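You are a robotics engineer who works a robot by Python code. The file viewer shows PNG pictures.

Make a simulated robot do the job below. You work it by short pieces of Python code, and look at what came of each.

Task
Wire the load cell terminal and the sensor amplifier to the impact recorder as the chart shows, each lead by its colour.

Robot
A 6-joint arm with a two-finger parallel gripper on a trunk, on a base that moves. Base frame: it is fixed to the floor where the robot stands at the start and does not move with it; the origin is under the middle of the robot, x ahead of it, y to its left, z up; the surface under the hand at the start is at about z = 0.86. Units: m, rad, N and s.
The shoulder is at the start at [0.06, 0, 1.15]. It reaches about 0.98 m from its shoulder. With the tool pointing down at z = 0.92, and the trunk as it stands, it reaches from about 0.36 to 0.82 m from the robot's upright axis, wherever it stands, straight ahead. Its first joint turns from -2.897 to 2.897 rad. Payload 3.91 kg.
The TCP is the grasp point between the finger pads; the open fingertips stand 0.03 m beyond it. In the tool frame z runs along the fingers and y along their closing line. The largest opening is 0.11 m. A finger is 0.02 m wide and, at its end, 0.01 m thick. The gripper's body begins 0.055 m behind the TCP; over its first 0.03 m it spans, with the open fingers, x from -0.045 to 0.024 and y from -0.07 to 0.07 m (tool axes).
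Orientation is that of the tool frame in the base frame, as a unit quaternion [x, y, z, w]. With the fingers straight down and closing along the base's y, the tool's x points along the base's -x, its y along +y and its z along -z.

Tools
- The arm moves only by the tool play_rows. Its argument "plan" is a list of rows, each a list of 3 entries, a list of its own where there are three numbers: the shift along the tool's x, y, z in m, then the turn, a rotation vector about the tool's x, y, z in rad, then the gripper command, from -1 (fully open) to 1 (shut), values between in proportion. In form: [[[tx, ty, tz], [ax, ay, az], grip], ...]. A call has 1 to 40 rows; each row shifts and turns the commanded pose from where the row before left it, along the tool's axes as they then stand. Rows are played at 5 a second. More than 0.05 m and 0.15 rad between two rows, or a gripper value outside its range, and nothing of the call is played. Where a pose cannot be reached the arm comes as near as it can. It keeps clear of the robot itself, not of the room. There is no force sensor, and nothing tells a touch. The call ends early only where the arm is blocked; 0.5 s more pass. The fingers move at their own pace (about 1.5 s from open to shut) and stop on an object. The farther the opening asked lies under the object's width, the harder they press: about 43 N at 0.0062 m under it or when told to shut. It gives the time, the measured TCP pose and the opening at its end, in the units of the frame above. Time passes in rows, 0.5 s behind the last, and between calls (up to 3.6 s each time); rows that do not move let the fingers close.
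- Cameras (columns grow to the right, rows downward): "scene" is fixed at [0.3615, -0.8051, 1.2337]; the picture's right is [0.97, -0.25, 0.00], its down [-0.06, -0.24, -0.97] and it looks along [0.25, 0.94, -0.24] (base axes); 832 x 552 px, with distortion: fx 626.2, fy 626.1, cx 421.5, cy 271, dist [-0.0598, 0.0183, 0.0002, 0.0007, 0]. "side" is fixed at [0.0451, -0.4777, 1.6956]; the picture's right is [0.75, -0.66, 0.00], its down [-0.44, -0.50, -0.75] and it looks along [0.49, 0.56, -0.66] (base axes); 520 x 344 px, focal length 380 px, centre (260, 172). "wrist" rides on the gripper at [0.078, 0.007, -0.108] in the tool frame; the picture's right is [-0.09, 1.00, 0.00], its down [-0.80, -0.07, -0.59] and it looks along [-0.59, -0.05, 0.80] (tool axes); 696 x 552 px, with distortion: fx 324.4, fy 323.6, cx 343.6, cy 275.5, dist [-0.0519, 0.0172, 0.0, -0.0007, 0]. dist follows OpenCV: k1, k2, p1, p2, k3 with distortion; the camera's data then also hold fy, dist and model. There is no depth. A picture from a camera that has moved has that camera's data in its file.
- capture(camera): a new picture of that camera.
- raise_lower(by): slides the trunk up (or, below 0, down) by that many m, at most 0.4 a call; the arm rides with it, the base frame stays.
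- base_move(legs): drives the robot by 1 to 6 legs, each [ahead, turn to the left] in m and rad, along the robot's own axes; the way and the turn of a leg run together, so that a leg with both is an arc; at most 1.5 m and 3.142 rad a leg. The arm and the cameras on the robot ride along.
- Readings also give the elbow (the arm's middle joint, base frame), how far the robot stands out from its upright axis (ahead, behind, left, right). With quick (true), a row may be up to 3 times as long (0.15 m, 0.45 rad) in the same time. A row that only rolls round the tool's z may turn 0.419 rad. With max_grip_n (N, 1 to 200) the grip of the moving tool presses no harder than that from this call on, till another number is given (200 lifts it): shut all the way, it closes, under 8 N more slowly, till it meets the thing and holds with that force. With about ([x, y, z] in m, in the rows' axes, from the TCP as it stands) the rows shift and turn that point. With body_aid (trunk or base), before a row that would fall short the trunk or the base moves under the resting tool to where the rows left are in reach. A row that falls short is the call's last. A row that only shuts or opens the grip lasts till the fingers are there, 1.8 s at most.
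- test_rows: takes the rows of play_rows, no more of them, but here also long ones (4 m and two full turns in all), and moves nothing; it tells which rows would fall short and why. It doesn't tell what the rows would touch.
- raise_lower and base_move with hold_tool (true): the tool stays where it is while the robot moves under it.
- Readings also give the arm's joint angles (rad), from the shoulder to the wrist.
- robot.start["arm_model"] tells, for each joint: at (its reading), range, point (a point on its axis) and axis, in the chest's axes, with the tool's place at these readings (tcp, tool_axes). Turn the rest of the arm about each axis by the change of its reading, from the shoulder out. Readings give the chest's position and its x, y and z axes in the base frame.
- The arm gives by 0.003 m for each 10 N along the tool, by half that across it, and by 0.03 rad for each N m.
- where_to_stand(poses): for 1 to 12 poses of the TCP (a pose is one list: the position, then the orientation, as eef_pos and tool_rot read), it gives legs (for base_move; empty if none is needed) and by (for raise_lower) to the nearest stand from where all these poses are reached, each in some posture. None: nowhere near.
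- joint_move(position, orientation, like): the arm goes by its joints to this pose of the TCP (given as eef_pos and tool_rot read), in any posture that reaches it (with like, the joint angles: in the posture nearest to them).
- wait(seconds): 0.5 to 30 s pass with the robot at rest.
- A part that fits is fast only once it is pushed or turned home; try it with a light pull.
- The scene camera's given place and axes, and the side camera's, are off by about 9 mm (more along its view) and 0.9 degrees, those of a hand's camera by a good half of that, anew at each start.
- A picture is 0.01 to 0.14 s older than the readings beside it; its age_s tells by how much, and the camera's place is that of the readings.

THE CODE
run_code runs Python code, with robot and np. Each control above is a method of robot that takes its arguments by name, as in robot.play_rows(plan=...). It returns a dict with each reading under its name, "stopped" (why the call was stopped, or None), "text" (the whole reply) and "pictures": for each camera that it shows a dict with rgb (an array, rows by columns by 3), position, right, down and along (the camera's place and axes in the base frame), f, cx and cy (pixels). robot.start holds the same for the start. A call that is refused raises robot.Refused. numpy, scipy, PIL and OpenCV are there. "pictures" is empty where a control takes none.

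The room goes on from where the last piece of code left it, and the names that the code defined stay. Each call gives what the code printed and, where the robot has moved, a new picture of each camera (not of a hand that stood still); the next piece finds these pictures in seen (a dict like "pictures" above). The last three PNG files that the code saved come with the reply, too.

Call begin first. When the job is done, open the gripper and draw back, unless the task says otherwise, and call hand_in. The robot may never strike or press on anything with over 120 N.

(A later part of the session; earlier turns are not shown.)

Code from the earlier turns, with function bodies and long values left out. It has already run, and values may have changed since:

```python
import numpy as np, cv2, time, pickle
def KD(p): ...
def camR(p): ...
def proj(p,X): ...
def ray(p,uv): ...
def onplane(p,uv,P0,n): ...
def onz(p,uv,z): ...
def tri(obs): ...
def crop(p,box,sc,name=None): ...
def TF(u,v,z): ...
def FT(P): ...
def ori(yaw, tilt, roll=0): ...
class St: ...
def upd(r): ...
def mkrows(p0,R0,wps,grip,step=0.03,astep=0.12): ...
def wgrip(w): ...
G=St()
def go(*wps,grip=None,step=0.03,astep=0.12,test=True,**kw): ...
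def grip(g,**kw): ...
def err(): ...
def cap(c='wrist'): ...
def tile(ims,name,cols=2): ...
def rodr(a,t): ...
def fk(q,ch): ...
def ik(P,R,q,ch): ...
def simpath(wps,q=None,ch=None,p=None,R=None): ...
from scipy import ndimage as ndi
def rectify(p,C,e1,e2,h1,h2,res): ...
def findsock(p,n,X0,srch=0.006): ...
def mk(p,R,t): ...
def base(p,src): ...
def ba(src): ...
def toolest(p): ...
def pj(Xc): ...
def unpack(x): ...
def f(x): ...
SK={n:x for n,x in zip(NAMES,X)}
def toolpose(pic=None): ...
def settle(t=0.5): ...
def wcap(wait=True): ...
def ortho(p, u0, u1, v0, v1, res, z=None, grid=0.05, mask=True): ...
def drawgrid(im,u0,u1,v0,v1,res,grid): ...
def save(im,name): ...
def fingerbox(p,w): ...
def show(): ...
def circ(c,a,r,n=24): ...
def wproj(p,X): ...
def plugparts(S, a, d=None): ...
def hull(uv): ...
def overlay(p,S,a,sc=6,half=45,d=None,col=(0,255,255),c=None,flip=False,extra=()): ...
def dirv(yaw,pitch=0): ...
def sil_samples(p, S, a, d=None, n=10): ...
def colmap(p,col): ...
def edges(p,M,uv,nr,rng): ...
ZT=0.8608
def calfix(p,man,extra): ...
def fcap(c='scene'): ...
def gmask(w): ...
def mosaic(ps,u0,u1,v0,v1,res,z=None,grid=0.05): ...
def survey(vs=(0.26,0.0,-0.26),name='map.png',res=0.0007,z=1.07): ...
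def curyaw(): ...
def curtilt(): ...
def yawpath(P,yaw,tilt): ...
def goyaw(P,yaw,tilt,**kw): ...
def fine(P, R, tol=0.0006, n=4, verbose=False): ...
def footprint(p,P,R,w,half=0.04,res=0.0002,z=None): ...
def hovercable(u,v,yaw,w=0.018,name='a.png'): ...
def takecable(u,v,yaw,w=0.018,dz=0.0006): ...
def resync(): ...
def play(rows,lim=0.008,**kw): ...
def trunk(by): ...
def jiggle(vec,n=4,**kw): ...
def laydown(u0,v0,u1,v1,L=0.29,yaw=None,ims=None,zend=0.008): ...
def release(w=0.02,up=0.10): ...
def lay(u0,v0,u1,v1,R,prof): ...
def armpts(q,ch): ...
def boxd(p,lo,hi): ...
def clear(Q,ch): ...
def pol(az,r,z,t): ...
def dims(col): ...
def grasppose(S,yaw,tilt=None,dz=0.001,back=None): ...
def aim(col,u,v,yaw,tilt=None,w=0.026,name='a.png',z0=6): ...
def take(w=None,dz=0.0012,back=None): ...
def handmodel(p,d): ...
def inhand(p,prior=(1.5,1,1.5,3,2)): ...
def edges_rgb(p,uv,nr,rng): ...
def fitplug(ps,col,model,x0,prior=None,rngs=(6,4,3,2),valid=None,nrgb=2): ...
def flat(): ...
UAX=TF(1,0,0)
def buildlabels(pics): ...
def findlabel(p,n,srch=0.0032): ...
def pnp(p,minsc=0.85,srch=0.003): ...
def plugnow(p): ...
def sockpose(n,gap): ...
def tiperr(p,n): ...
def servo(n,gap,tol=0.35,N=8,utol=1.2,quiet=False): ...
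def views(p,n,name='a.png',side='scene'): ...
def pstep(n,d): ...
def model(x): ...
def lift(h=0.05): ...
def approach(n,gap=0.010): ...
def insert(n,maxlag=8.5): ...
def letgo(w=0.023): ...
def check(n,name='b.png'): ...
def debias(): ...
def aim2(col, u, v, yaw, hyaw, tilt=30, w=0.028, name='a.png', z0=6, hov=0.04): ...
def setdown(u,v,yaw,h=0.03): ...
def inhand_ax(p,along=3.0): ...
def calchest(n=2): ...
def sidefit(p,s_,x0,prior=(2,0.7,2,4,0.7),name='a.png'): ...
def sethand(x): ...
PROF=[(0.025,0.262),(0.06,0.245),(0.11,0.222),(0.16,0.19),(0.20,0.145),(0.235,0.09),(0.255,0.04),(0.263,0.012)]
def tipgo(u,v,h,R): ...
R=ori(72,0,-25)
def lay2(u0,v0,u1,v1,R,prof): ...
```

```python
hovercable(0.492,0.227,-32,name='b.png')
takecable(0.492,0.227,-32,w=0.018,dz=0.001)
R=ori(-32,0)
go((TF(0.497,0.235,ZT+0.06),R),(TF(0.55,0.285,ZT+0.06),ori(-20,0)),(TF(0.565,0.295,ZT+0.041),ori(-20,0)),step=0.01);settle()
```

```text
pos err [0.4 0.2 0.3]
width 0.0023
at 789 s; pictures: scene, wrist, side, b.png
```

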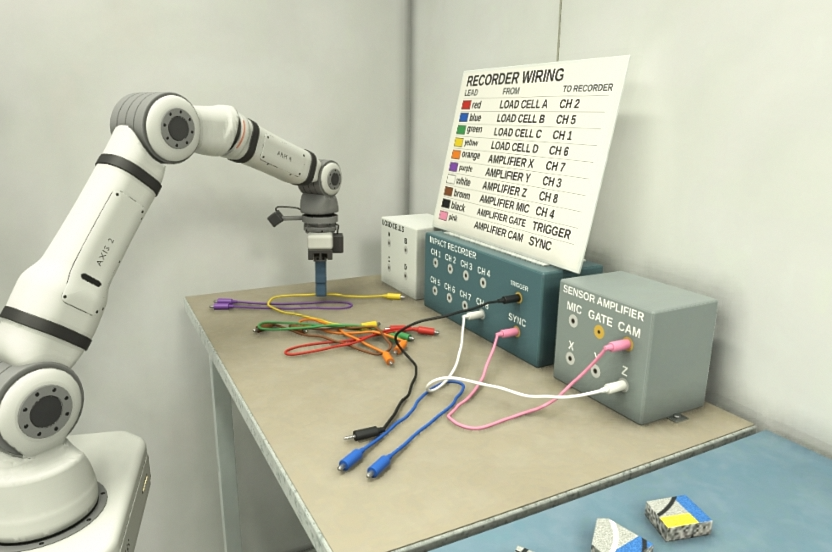

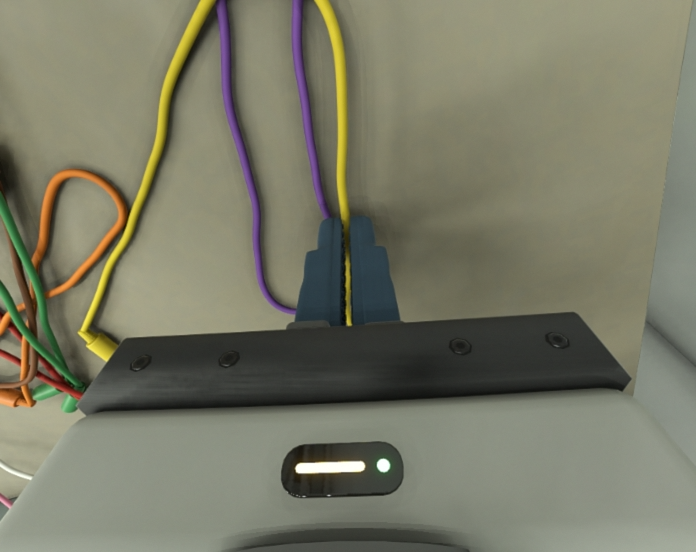

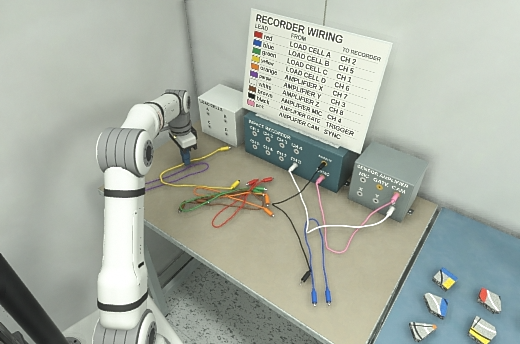

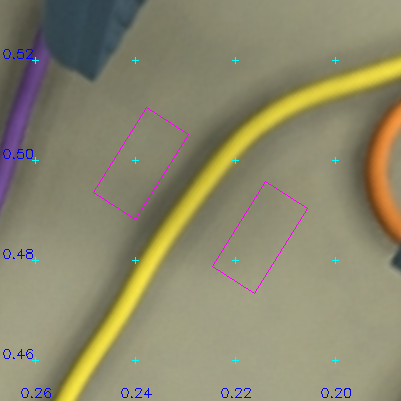

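```python
go((G.cp+TF(-0.045,0.01,0),G.cR),step=0.008);settle();release(0.016)
def look(u,v,du=0.13,dv=0.2,res=0.0005,name='map.png',z=1.04):
    if G.cp[2]<1.0: go((np.r_[G.cp[:2],1.01],G.cR))
    goyaw(TF(min(u+0.02,0.64),v,z),0,-5 if u>0.52 else -12,grip=-1);p=wcap();G.lk=p
    save(mosaic([p],u-du,u+du,v-dv,v+dv,res,z=ZT+0.005),name)
look(0.60,0.17)
```

```text
at 797 s; pictures: scene, wrist, side, map.png
```

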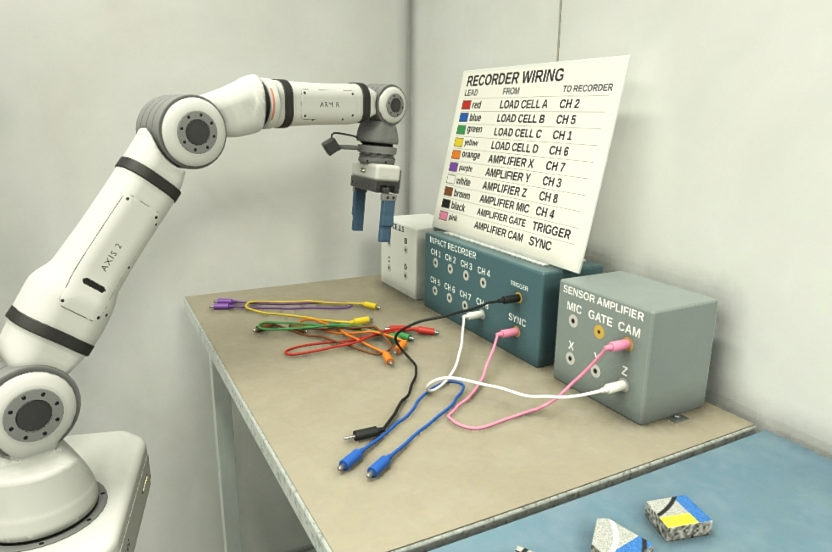

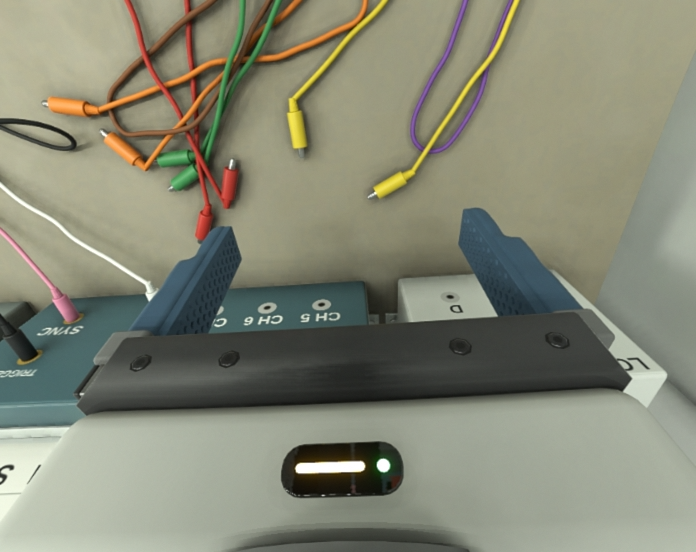

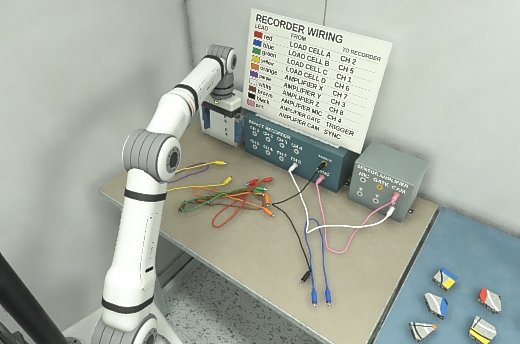

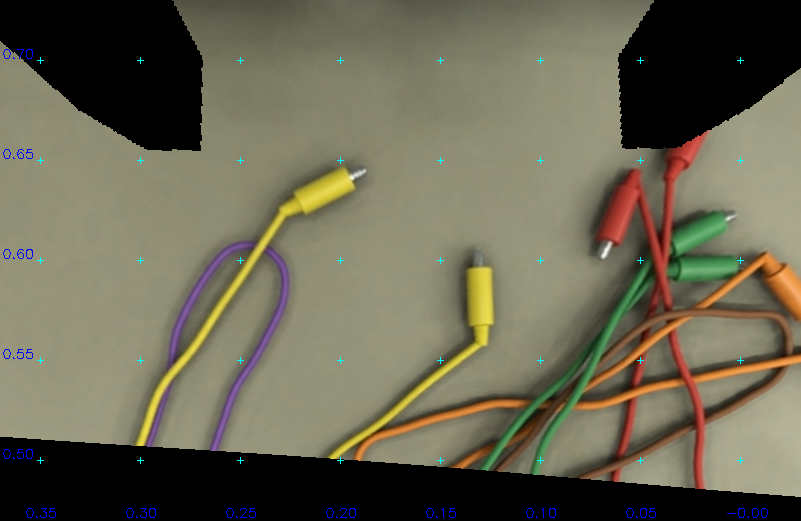

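```python
lib = r'''
def goodfit(u,v):
    t=G.t;S=FT(t['S'])
    if np.hypot(S[0]-u,S[1]-v)>0.006 or abs(S[2]-ZT-0.006)>0.0016 or abs(t['pitch']-1)>4.5: raise RuntimeError('plug fit looks odd')
def wire(n,via=(),w=None,isflat=True,lifth=0.05):
    if isflat: flat()
    take(w=w)
    if not 0.0095<G.w<0.0125: raise RuntimeError('odd grip width')
    lift(lifth)
    for u,v,z,y in via: goyaw(TF(u,v,z),y,30,step=0.018,astep=0.1)
    finish(n)
def finish(n):
    p=approach(n);S,a=plugnow(p);d=G.t['d']
    i1=overlay(p,S,a,sc=5,half=44,d=d,flip=True,extra=[circ(SK[n],UAX,d['rp']+0.0003)])
    try:
        insert(n);letgo();i2=check(n,None);tile([i1,i2],'b.png')
    except Exception:
        save(i1,'b.png');raise
    G.cp=toolpose()[0]
'''
open('lib20.py','w').write(lib); exec(lib)
aim('yellow',0.641,0.195,-62,name='c.png');goodfit(0.641,0.195)
wire('D',[(0.63,0.25,0.985,0)])
```

```text
yellow fit [641.1 195.3   6.3 -63.3  -3.4] (0.22, 61, 80)
flat [641.3 194.9   6.  -63.5] (0.22, 58, 80)
pos err [ 0.1 -0.6 -0. ] width 0.0107 in hand [-12.8   0.   37.2] 29.8
in hand loose [-13.4  -0.1  36.6  28.1  -0.8] (0.28, 26, 40) tight [-13.2  -0.   36.9  29.8  -0.1] 0.0107
loose [-13.1   0.2  36.8  28.5  -0.1] (0.3, 21, 40) change [0.3 0.3 0.1 0.4 0.7] 0.0107
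servo D it 3 tip [-9.45 -0.15  0.26] axis deg [ 0.2 -0.3] marks 6 0.09
servo D it 2 tip [-1.75 -0.17  0.19] axis deg [ 0.2 -0.2] marks 6 0.1
lateral [-0.5 -0.3] loose [0.  0.2 0.7 2.8 0.7]
depth/lag 1.3/-0.1 4.2/0.1 5.4/1.8 5.8/2.9 6.7/3.6 7.6/4.1 8.0/5.3 8.5/6.3 11.4/4.9 12.0/5.7 12.1/7.2 12.1/-0.0 12.1/-2.0 12.1/3.0 12.1/-0.0 held True
check D yellow [ 0.1  0.1  0.  -0.8 -1.2] (0.13, 33, 40) 9
at 842 s; pictures: scene, wrist, side, c.png, b.png
```

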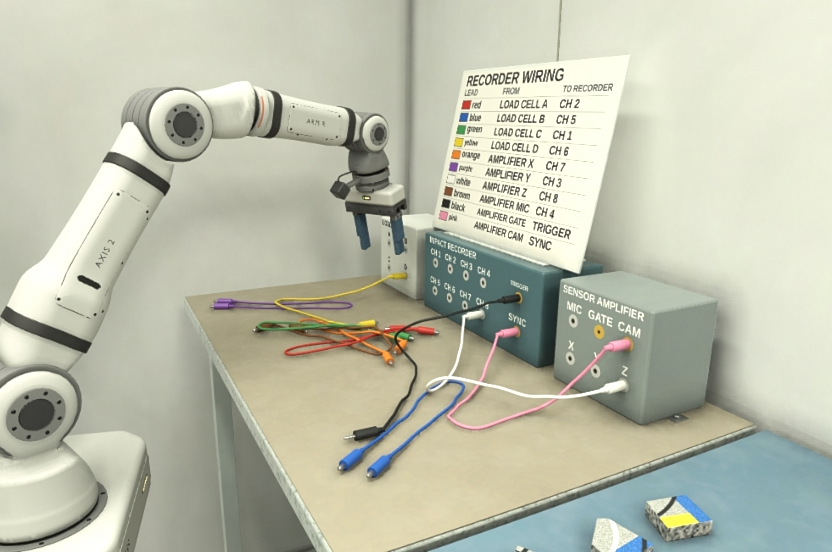

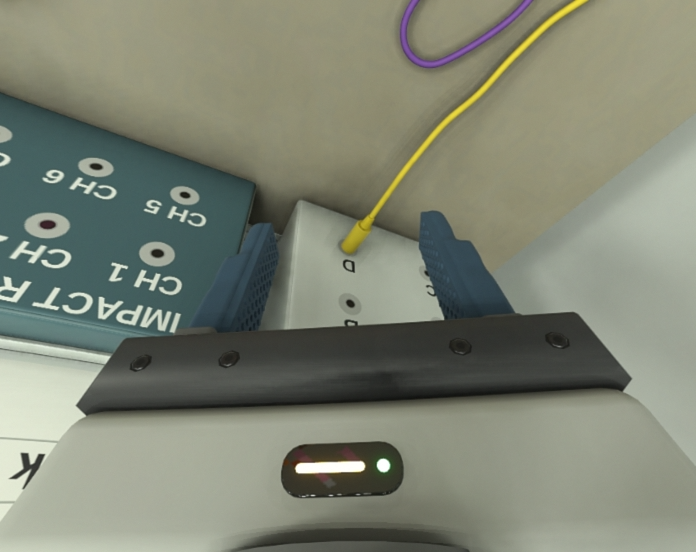

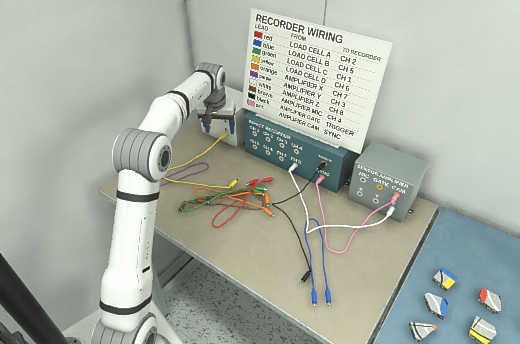

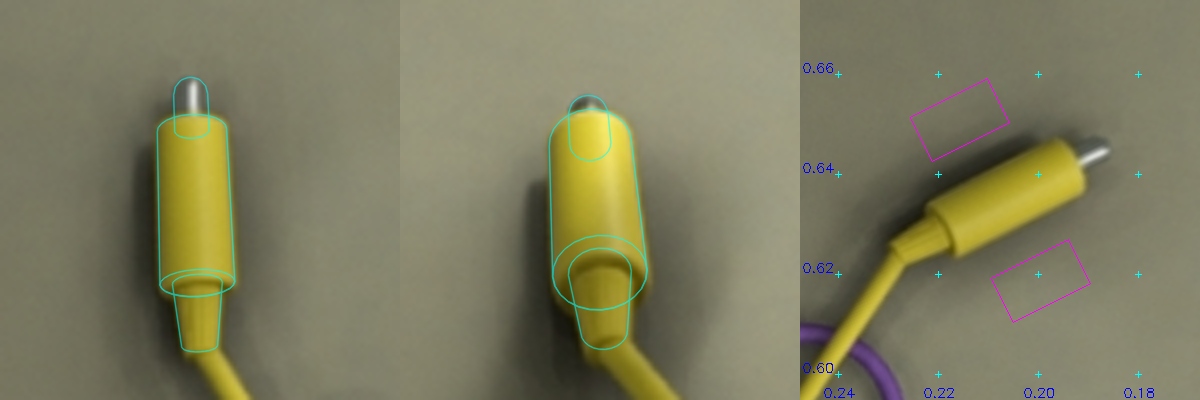

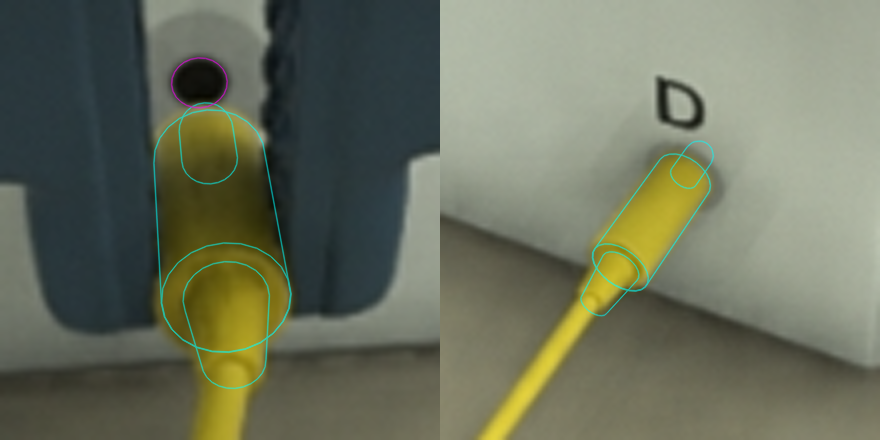

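```python
lib = r'''
def colmask(im,col):
    h=cv2.cvtColor(im,cv2.COLOR_RGB2HSV).astype(int);H,S,V=h[...,0]*2,h[...,1],h[...,2]
    return {'red':((H<12)|(H>345))&(S>130)&(V>50),'yellow':(H>42)&(H<66)&(S>130)&(V>70),'green':(H>100)&(H<160)&(S>90)&(V>40),'blue':(H>208)&(H<240)&(S>140)&(V>50),
     'orange':(H>18)&(H<40)&(S>165)&(V>120),'brown':(H>10)&(H<34)&(S>95)&(S<190)&(V>40)&(V<185),'purple':(H>255)&(H<300)&(S>70),'black':(V<62)&(S<90)&(V>0),'pink':(H>320)&(H<355)&(S>50)&(S<140),'white':(V>215)&(S<40)}[col]
def findplugs(ps,col,box=(0.33,0.73,-0.44,0.44)):
    u0,u1,v0,v1=box;res=0.0005
    im=mosaic(ps,u0,u1,v0,v1,res,z=ZT+0.006,grid=0);m=colmask(im,col).astype(np.uint8)
    m=cv2.morphologyEx(m,cv2.MORPH_CLOSE,np.ones((3,3),np.uint8))
    o=cv2.morphologyEx(m,cv2.MORPH_OPEN,cv2.getStructuringElement(cv2.MORPH_ELLIPSE,(19,19)))
    n,lab=cv2.connectedComponents(o);out=[]
    for k in range(1,n):
        yy,xx=np.nonzero(lab==k)
        if not 700<len(xx)<2600: continue
        Q=np.c_[u1-yy*res,v1-xx*res];c=Q.mean(0);w_,V=np.linalg.eigh(np.cov(Q.T));a=V[:,1]
        def cover(s_):
            P=c+np.outer(s_*np.linspace(0.017,0.023,7),a);return ndi.map_coordinates(m.astype(float),[(u1-P[:,0])/res,(v1-P[:,1])/res],order=1).mean()
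        if cover(1)>cover(-1): a=-a
        S=c+a*0.0138;out.append((round(S[0],4),round(S[1],4),round(np.degrees(np.arctan2(a[1],a[0])),1),len(xx)))
    return [tuple(float(x) for x in o_) for o_ in out]
def look(u,v,du=0.13,dv=0.2,res=0.0005,name='map.png',z=1.04,col=None):
    if G.cp[2]<1.0: go((np.r_[G.cp[:2],1.01],G.cR))
    goyaw(TF(min(u+0.02,0.64),v,z),0,-5 if u>0.52 else -12,grip=-1);p=wcap();G.lk=p
    if name: save(mosaic([p],u-du,u+du,v-dv,v+dv,res,z=ZT+0.005),name)
    if col: r=findplugs([p],col);print(col,r);return r
'''
open('lib21.py','w').write(lib); exec(lib)
r=look(0.59,0.11,du=0.08,dv=0.12,col='yellow')
```

```text
yellow [(0.5951, 0.1075, 2.1, 1595.0)]
at 844 s; pictures: scene, wrist, side, map.png
```

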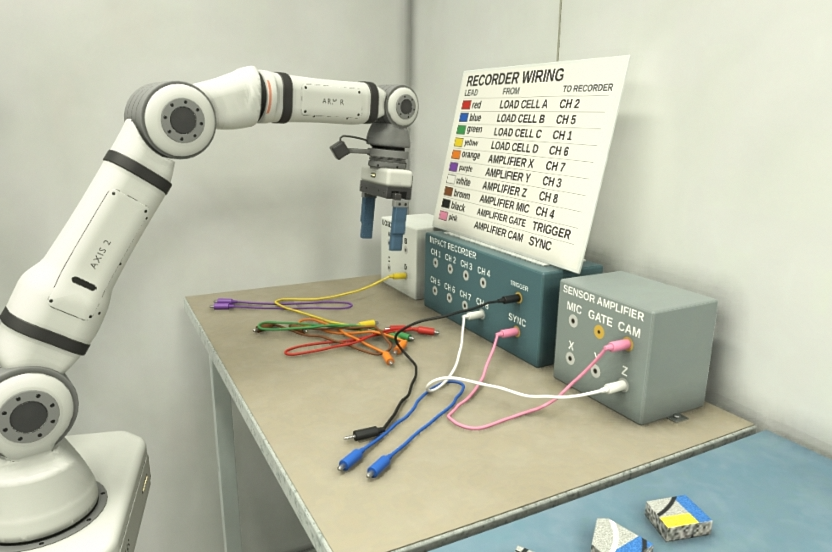

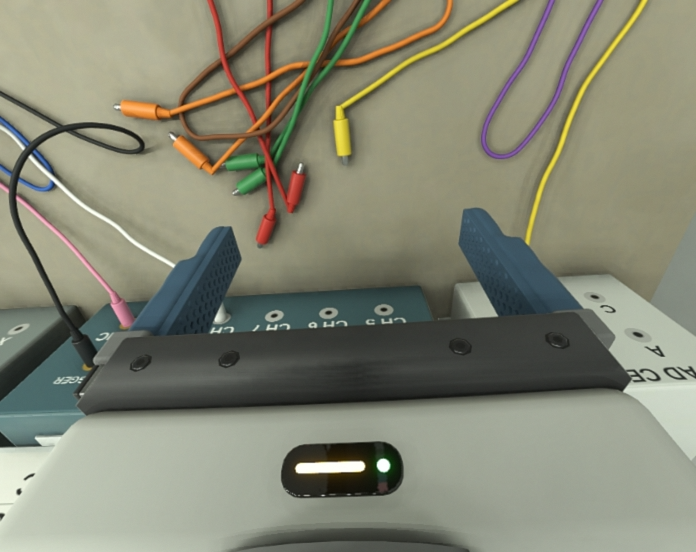

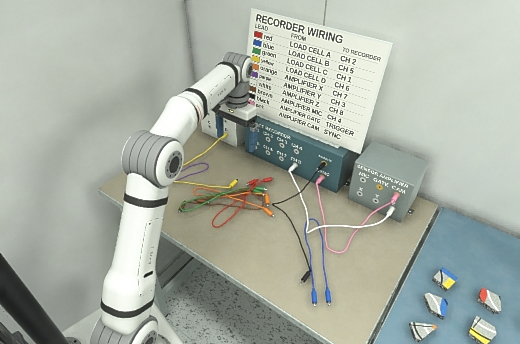

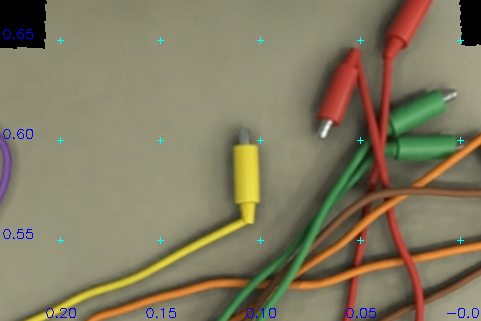

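```python
aim('yellow',*r[0][:3],name=None);goodfit(*r[0][:2])
wire('CH6',[(0.63,0.09,0.975,0)])
```

```text
yellow fit [596.3 108.4   6.3   0.6   2.1] (0.41, 37, 80)
flat [596.3 108.4   6.    0.4] (0.39, 42, 80)
pos err [-0.5  1.4  0.2] width 0.0105 in hand [-11.8   0.   36.5] 29.4
in hand loose [-13.1   0.   35.6  28.1  -0.6] (0.27, 25, 40) tight [-12.5   0.2  36.   29.5  -0.1] 0.0105
loose [-13.    0.1  35.7  28.4  -0.2] (0.36, 20, 40) change [0.1 0.1 0.1 0.2 0.3] 0.0105
servo CH6 it 1 tip [-9.97  0.03  0.02] axis deg [ 0.4 -0.1] marks 6 0.07
servo CH6 it 5 tip [-1.21  0.1   0.28] axis deg [ 0.3 -0.1] marks 5 0.05
lateral [-0.2 -1. ] loose [ 0.   0.2 -0.1  0.7  0.4]
depth/lag 1.0/0.7 3.5/1.3 5.2/2.6 6.5/2.8 7.0/3.8 9.3/3.0 10.8/3.0 10.8/4.5 10.8/5.9 10.8/0.0 10.8/-2.0 10.8/3.0 10.8/0.0 held True
check CH6 yellow [ 0.3 -0.   0.   1.4 -0.7] (0.23, 34, 40) 6
at 885 s; pictures: scene, wrist, side, b.png
```

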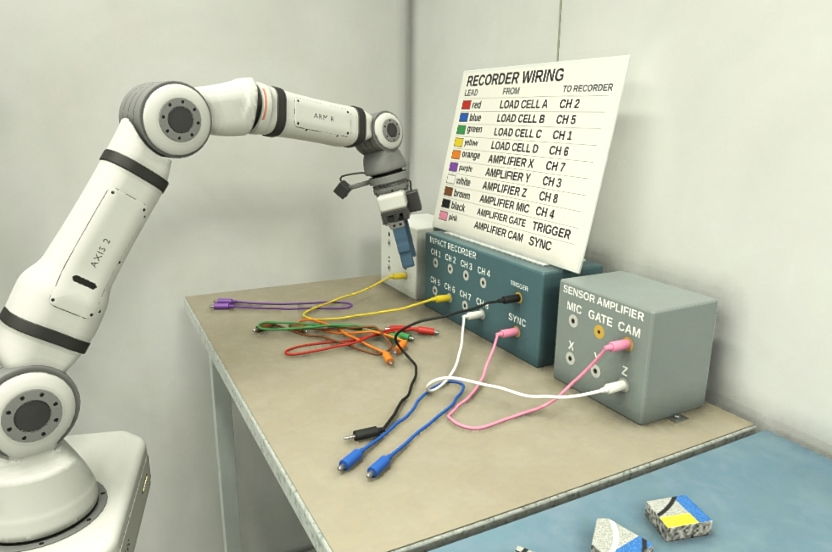

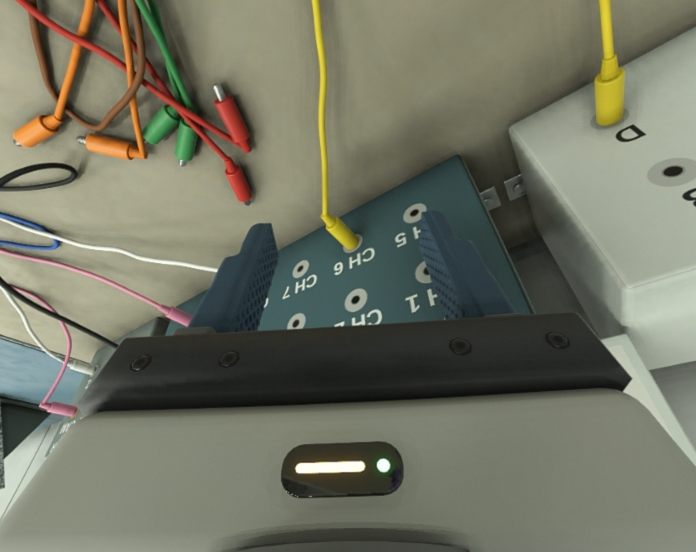

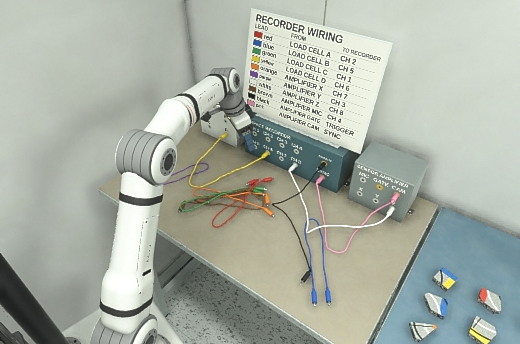

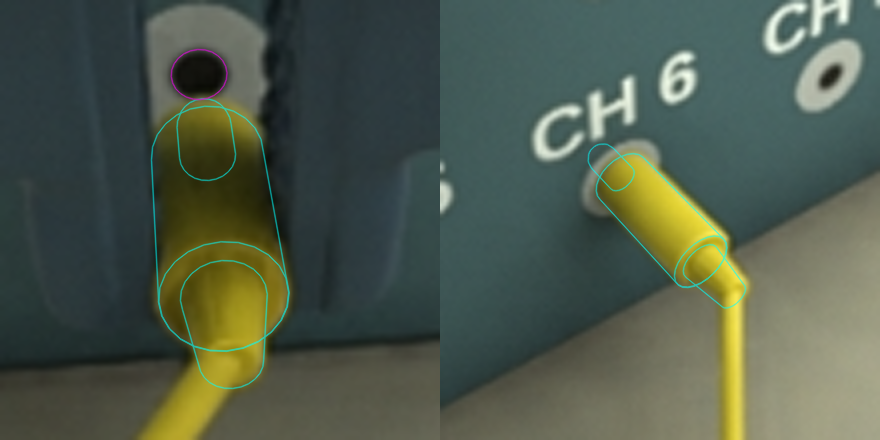

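```python
r=look(0.45,-0.24,du=0.14,dv=0.16,col='blue',z=1.07)
b=min(r,key=lambda x:x[1]);aim('blue',*b[:3],w=0.022);print(G.q)
```

```text
blue []
Traceback (most recent call last):
  File "code82", line 3, in <module>
    b=min(r,key=lambda x:x[1]);aim('blue',*b[:3],w=0.022);print(G.q)
ValueError: min() iterable argument is empty
at 889 s; pictures: scene, wrist, side, map.png
```

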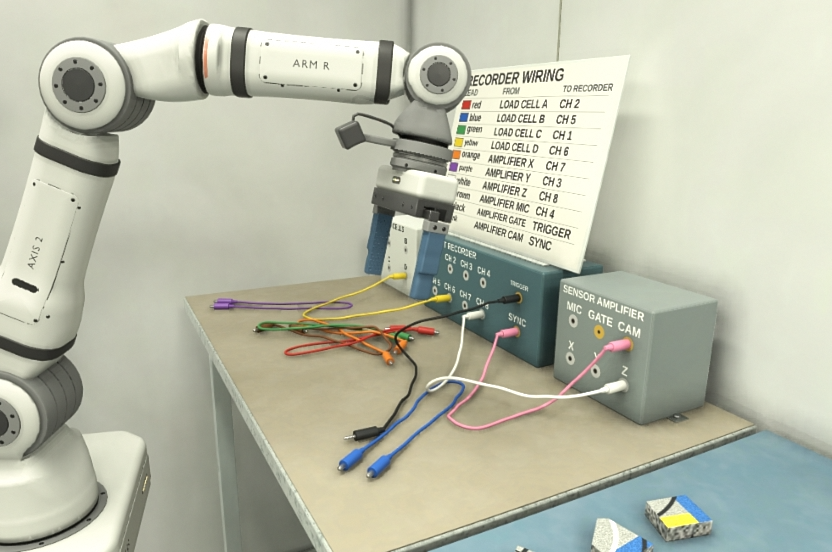

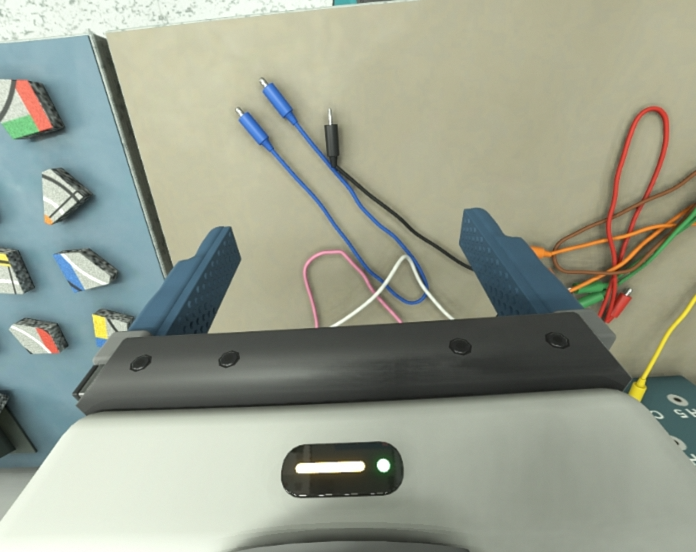

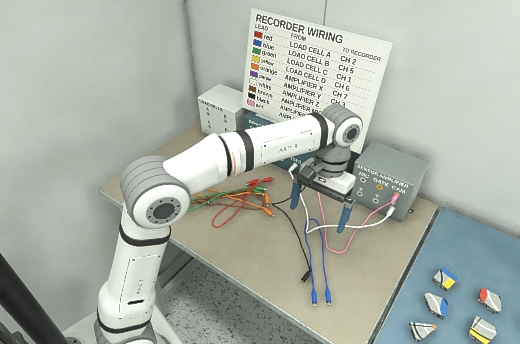

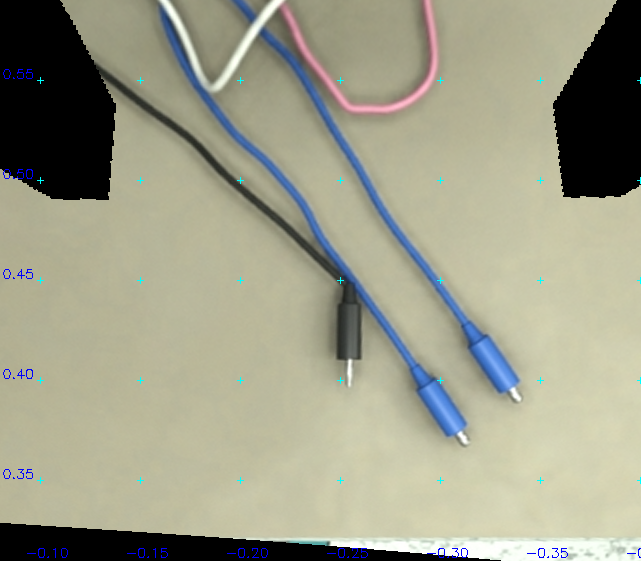

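```python
aim('blue',0.396,-0.334,-148,w=0.022,name='c.png');goodfit(0.396,-0.334);flat();take();lift(0.05)
goyaw(TF(0.42,-0.30,1.02),-110,30,step=0.015,astep=0.1)
goyaw(TF(0.45,-0.27,1.16),-50,30,step=0.015,astep=0.1);settle()
```

```text
blue fit [ 397.7 -334.     7.1 -145.4    0.2] (0.25, 64, 80)
flat [ 397.1 -334.4    6.  -145.4] (0.35, 57, 80)
pos err [ 0.3 -0.3 -0.5] width 0.0105 in hand [-11.6   0.   37.4] 30.2
in hand loose [-12.2   0.   37.1  29.   -0.6] (0.28, 24, 40) tight [-11.9   0.1  37.2  30.2  -0.2] 0.0105
at 912 s; pictures: scene, wrist, side, c.png
```

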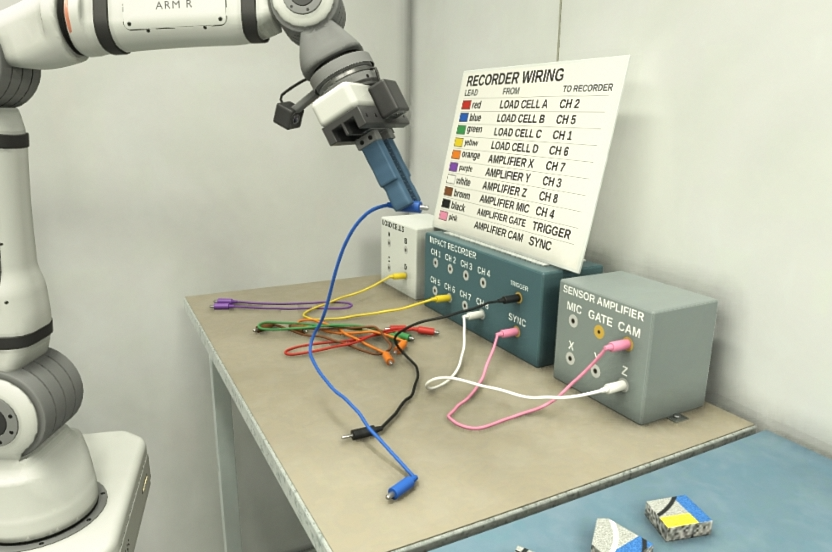

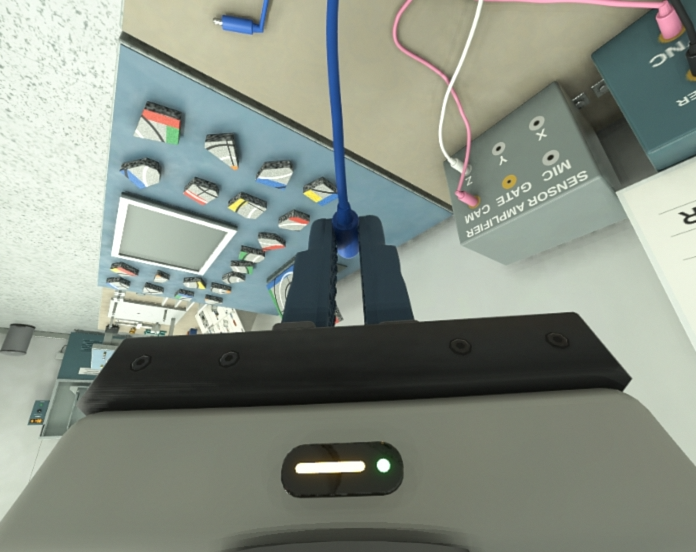

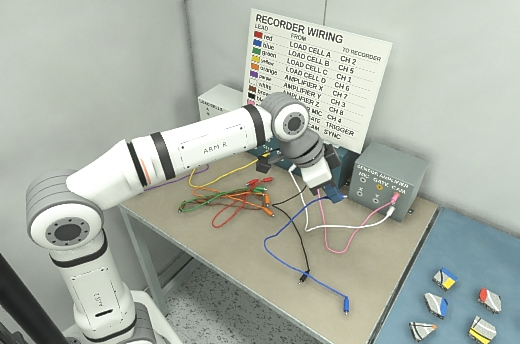

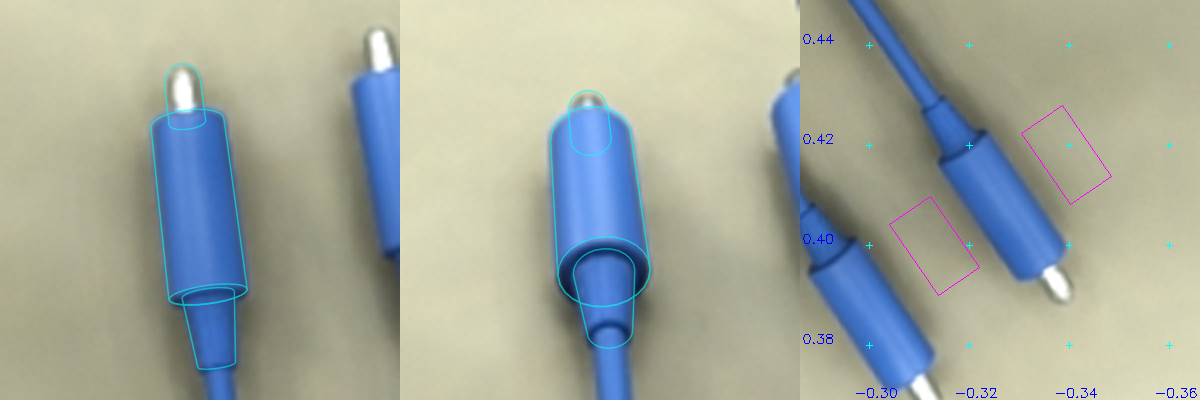

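```python
goyaw(TF(0.46,-0.26,1.24),-35,30,step=0.015);trunk(0.26)
goyaw(TF(0.46,-0.25,1.47),-30,32,step=0.015);settle(1)
goyaw(TF(0.50,0.0,1.48),0,32,step=0.015,astep=0.05);goyaw(TF(0.45,0.235,1.46),20,30,step=0.012,astep=0.05);settle(5)
a=cap('side')['rgb']
R=G.cR
go((TF(0.45,0.235,1.41),R),(TF(0.47,0.23,1.38),R),(TF(0.51,0.22,1.33),R),(TF(0.55,0.21,1.27),R),step=0.01);settle()
trunk(-0.26)
goyaw(TF(0.59,0.18,1.15),10,30,step=0.012)
goyaw(TF(0.62,0.14,1.02),0,30,step=0.012);settle();calchest(3)
```

```text
trunk [0.0009, 0.0015, 1.1389] (array([3.3, 1.3, 2.1]), array([-1.4,  2.3, -4.3]))
trunk [0.0005, -0.0003, 0.8802] (array([-0.4,  0.1,  3.3]), array([-9.6,  8.8, -6.5]))
chest z 0.8806 18 [-0.1  0.2 -0.  -0.3  0.9  0.5]
at 960 s; pictures: scene, wrist, side
```

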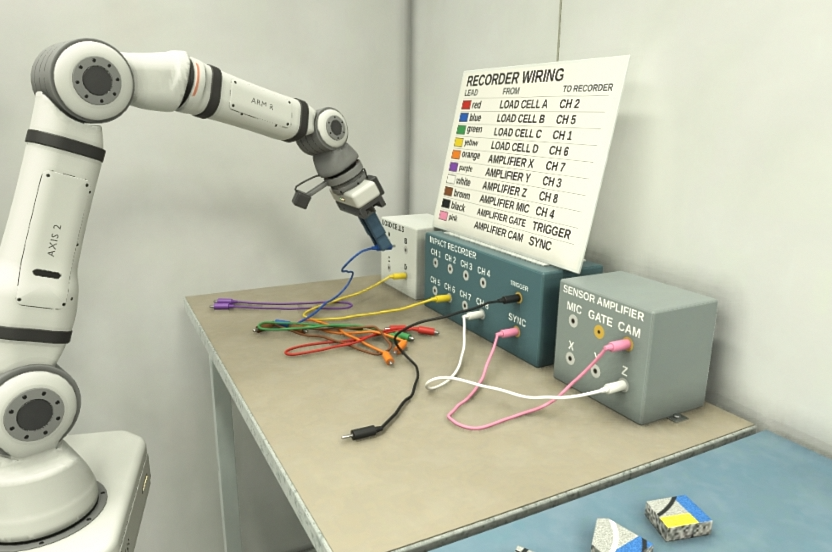

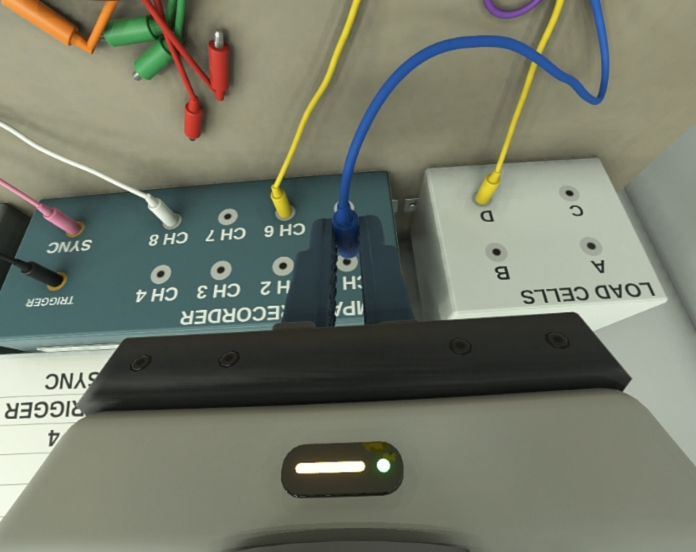

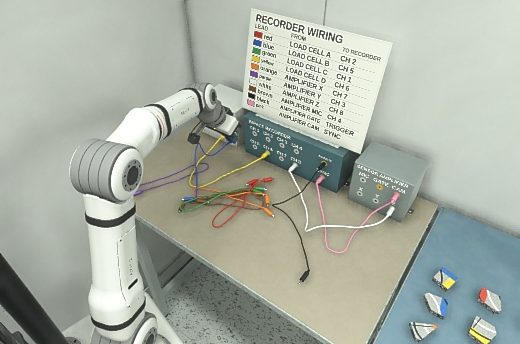

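```python
p=pnp(wcap(False));G.cp=p['P'].copy();G.cR=p['R'].copy()
finish('CH5')
survey(vs=(0.24,0.02),res=0.0006);
```

```text
loose [-12.2   0.   36.7  28.1  -0.5] (0.36, 20, 40) change [ 0.  -0.  -0.4 -0.9  0.1] 0.0105
servo CH5 it 1 tip [-10.22   0.25  -0.02] axis deg [-0.2  0.2] marks 5 0.08
servo CH5 it 8 tip [-1.54 -0.03  0.27] axis deg [-0.2  0.2] marks 5 0.08
lateral [-0.3 -0.8] loose [ 0.2 -0.3  0.1  0.9 -0.2]
depth/lag 1.5/-0.0 4.6/-0.1 5.7/1.7 6.8/3.6 9.1/2.9 10.6/2.8 11.3/3.7 11.3/5.2 11.3/-0.0 11.4/-2.1 11.3/3.0 11.4/-0.0 held True
check CH5 blue [ 0.2  0.   0.  -0.7  0.1] (0.16, 37, 40) 10
at 995 s; pictures: scene, wrist, side, b.png, map.png
```

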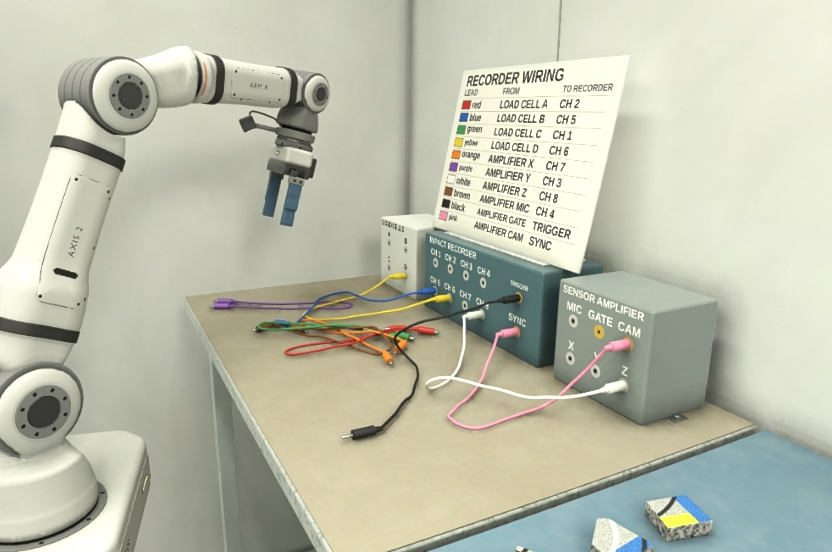

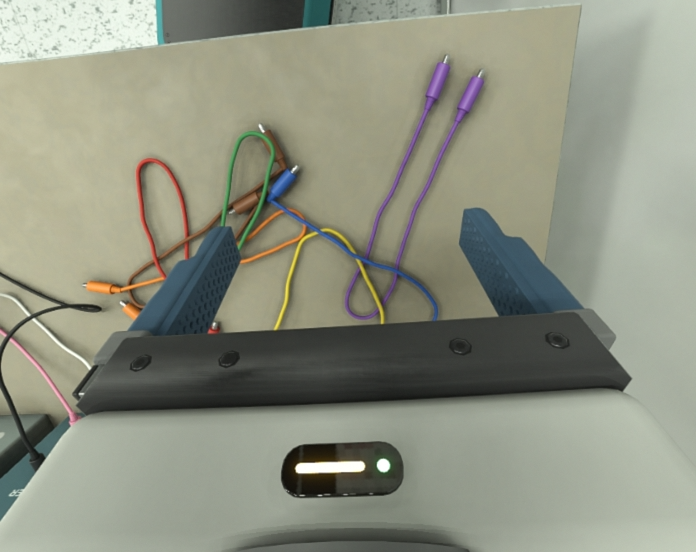

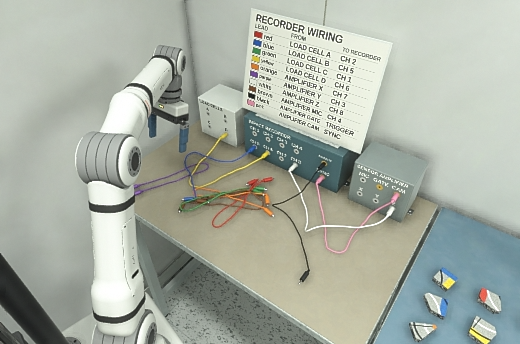

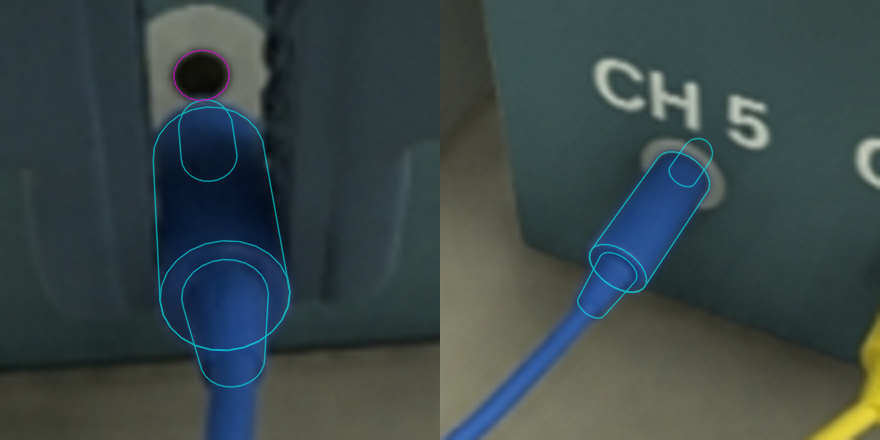

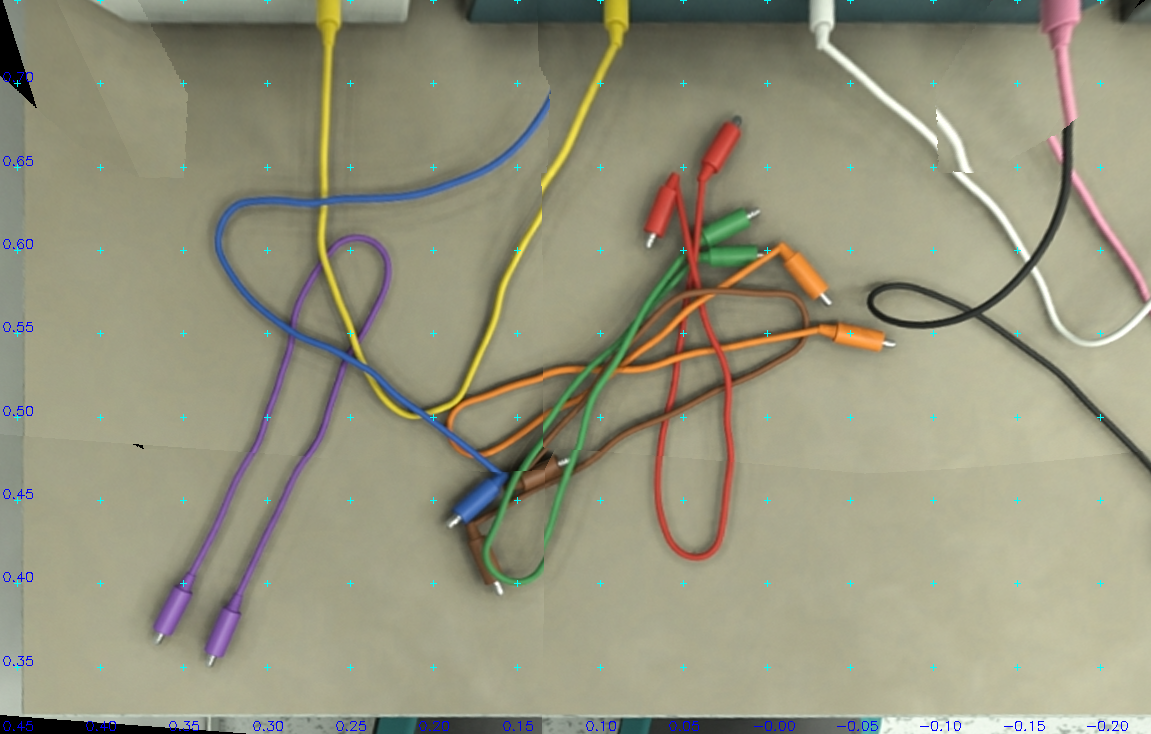

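```python
hovercable(0.543,0.266,66,w=0.014,name='b.png')
```

```text
at 1000 s; pictures: scene, wrist, side, b.png
```

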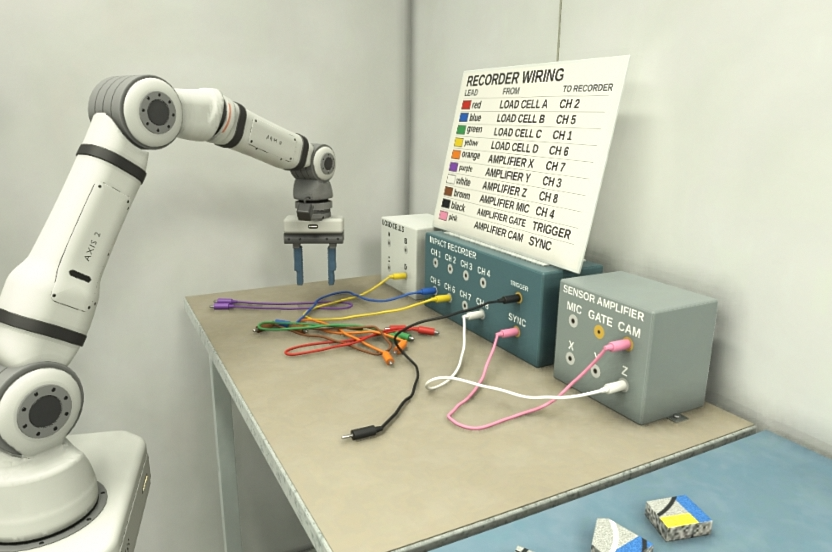

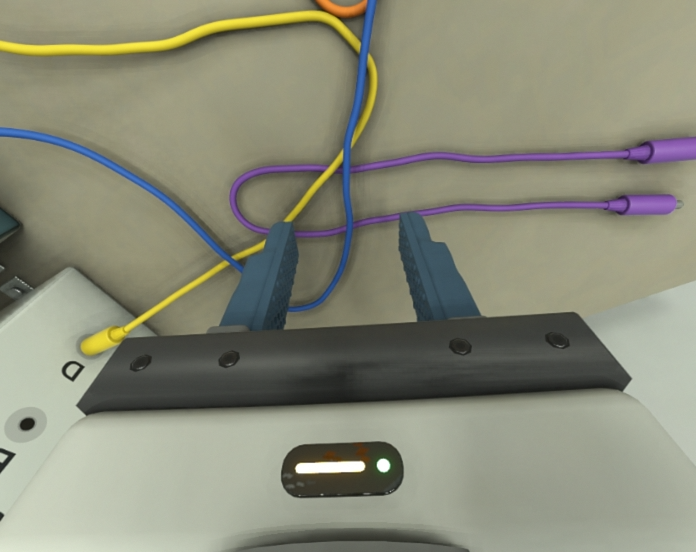

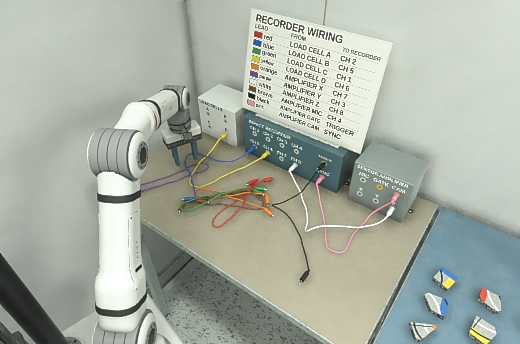

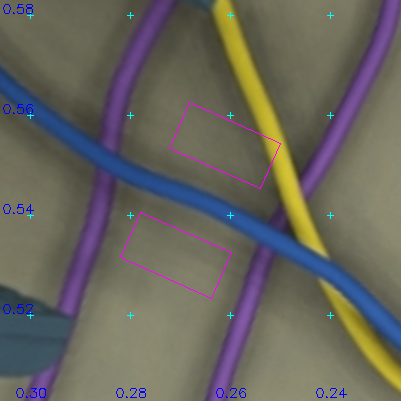

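```python
takecable(0.544,0.2695,66,w=0.013,dz=0.002)
go((TF(0.544,0.272,ZT+0.065),ori(66,0)),(TF(0.55,0.305,ZT+0.065),ori(44,0)),(TF(0.55,0.305,ZT+0.042),ori(44,0)),step=0.01,astep=0.06);settle()
a=cap('side');release(0.016)
look(0.48,0.24,du=0.13,dv=0.15)
```

```text
pos err [ 0.3 -0.3  0.3]
width 0.0025
at 1019 s; pictures: scene, wrist, side, map.png
```

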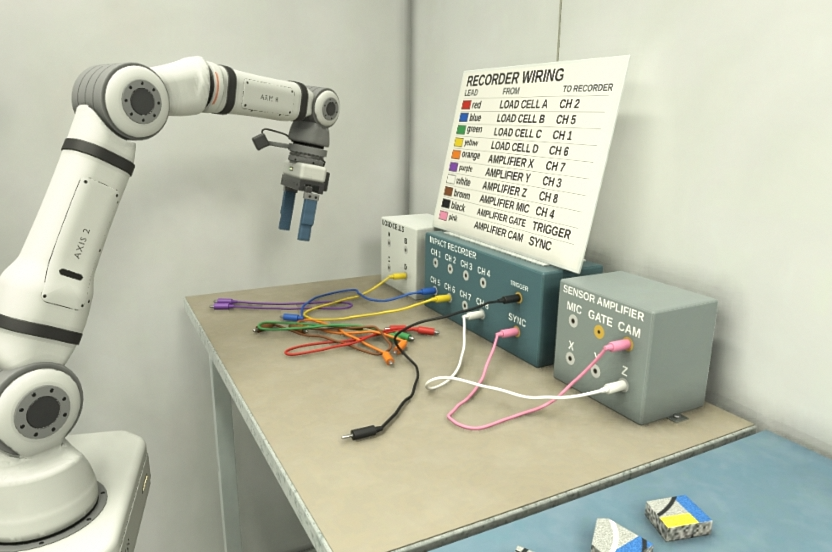

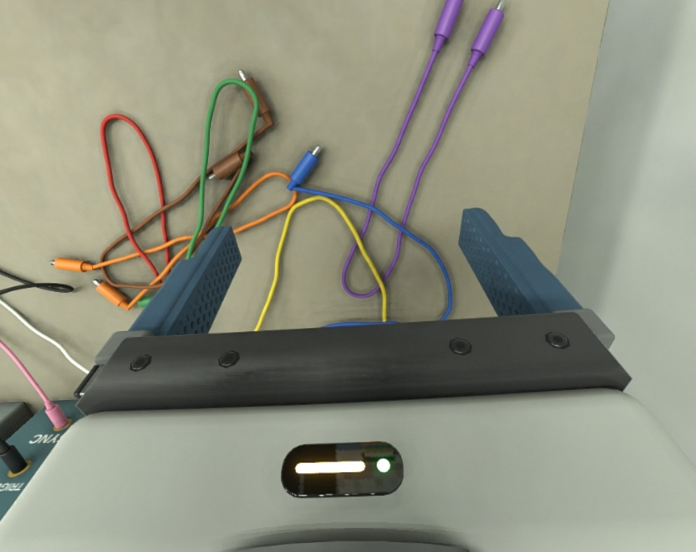

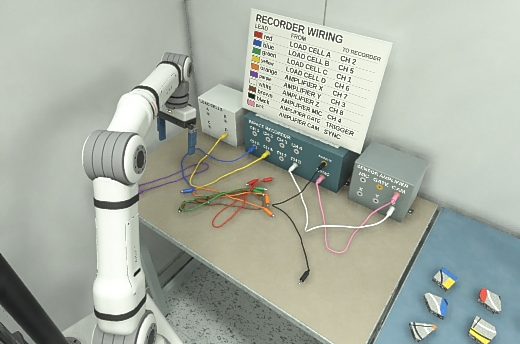

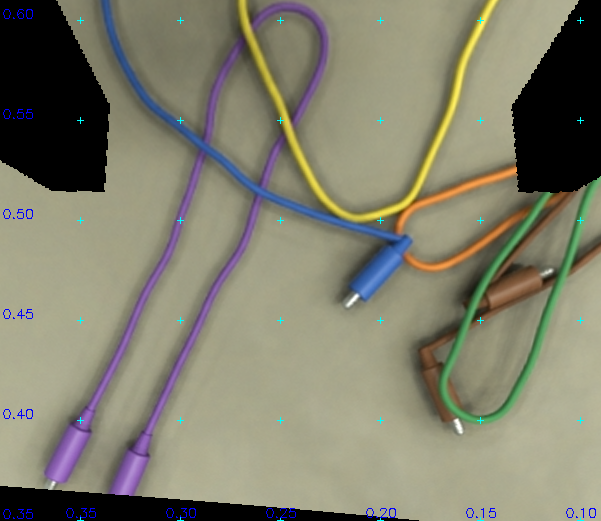

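```python
aim('blue',0.463,0.211,135,w=0.019)
```

```text
blue fit [463.  211.4   4.6 137.3  -0.3] (0.15, 65, 80)
at 1027 s; pictures: scene, wrist, side, a.png
```

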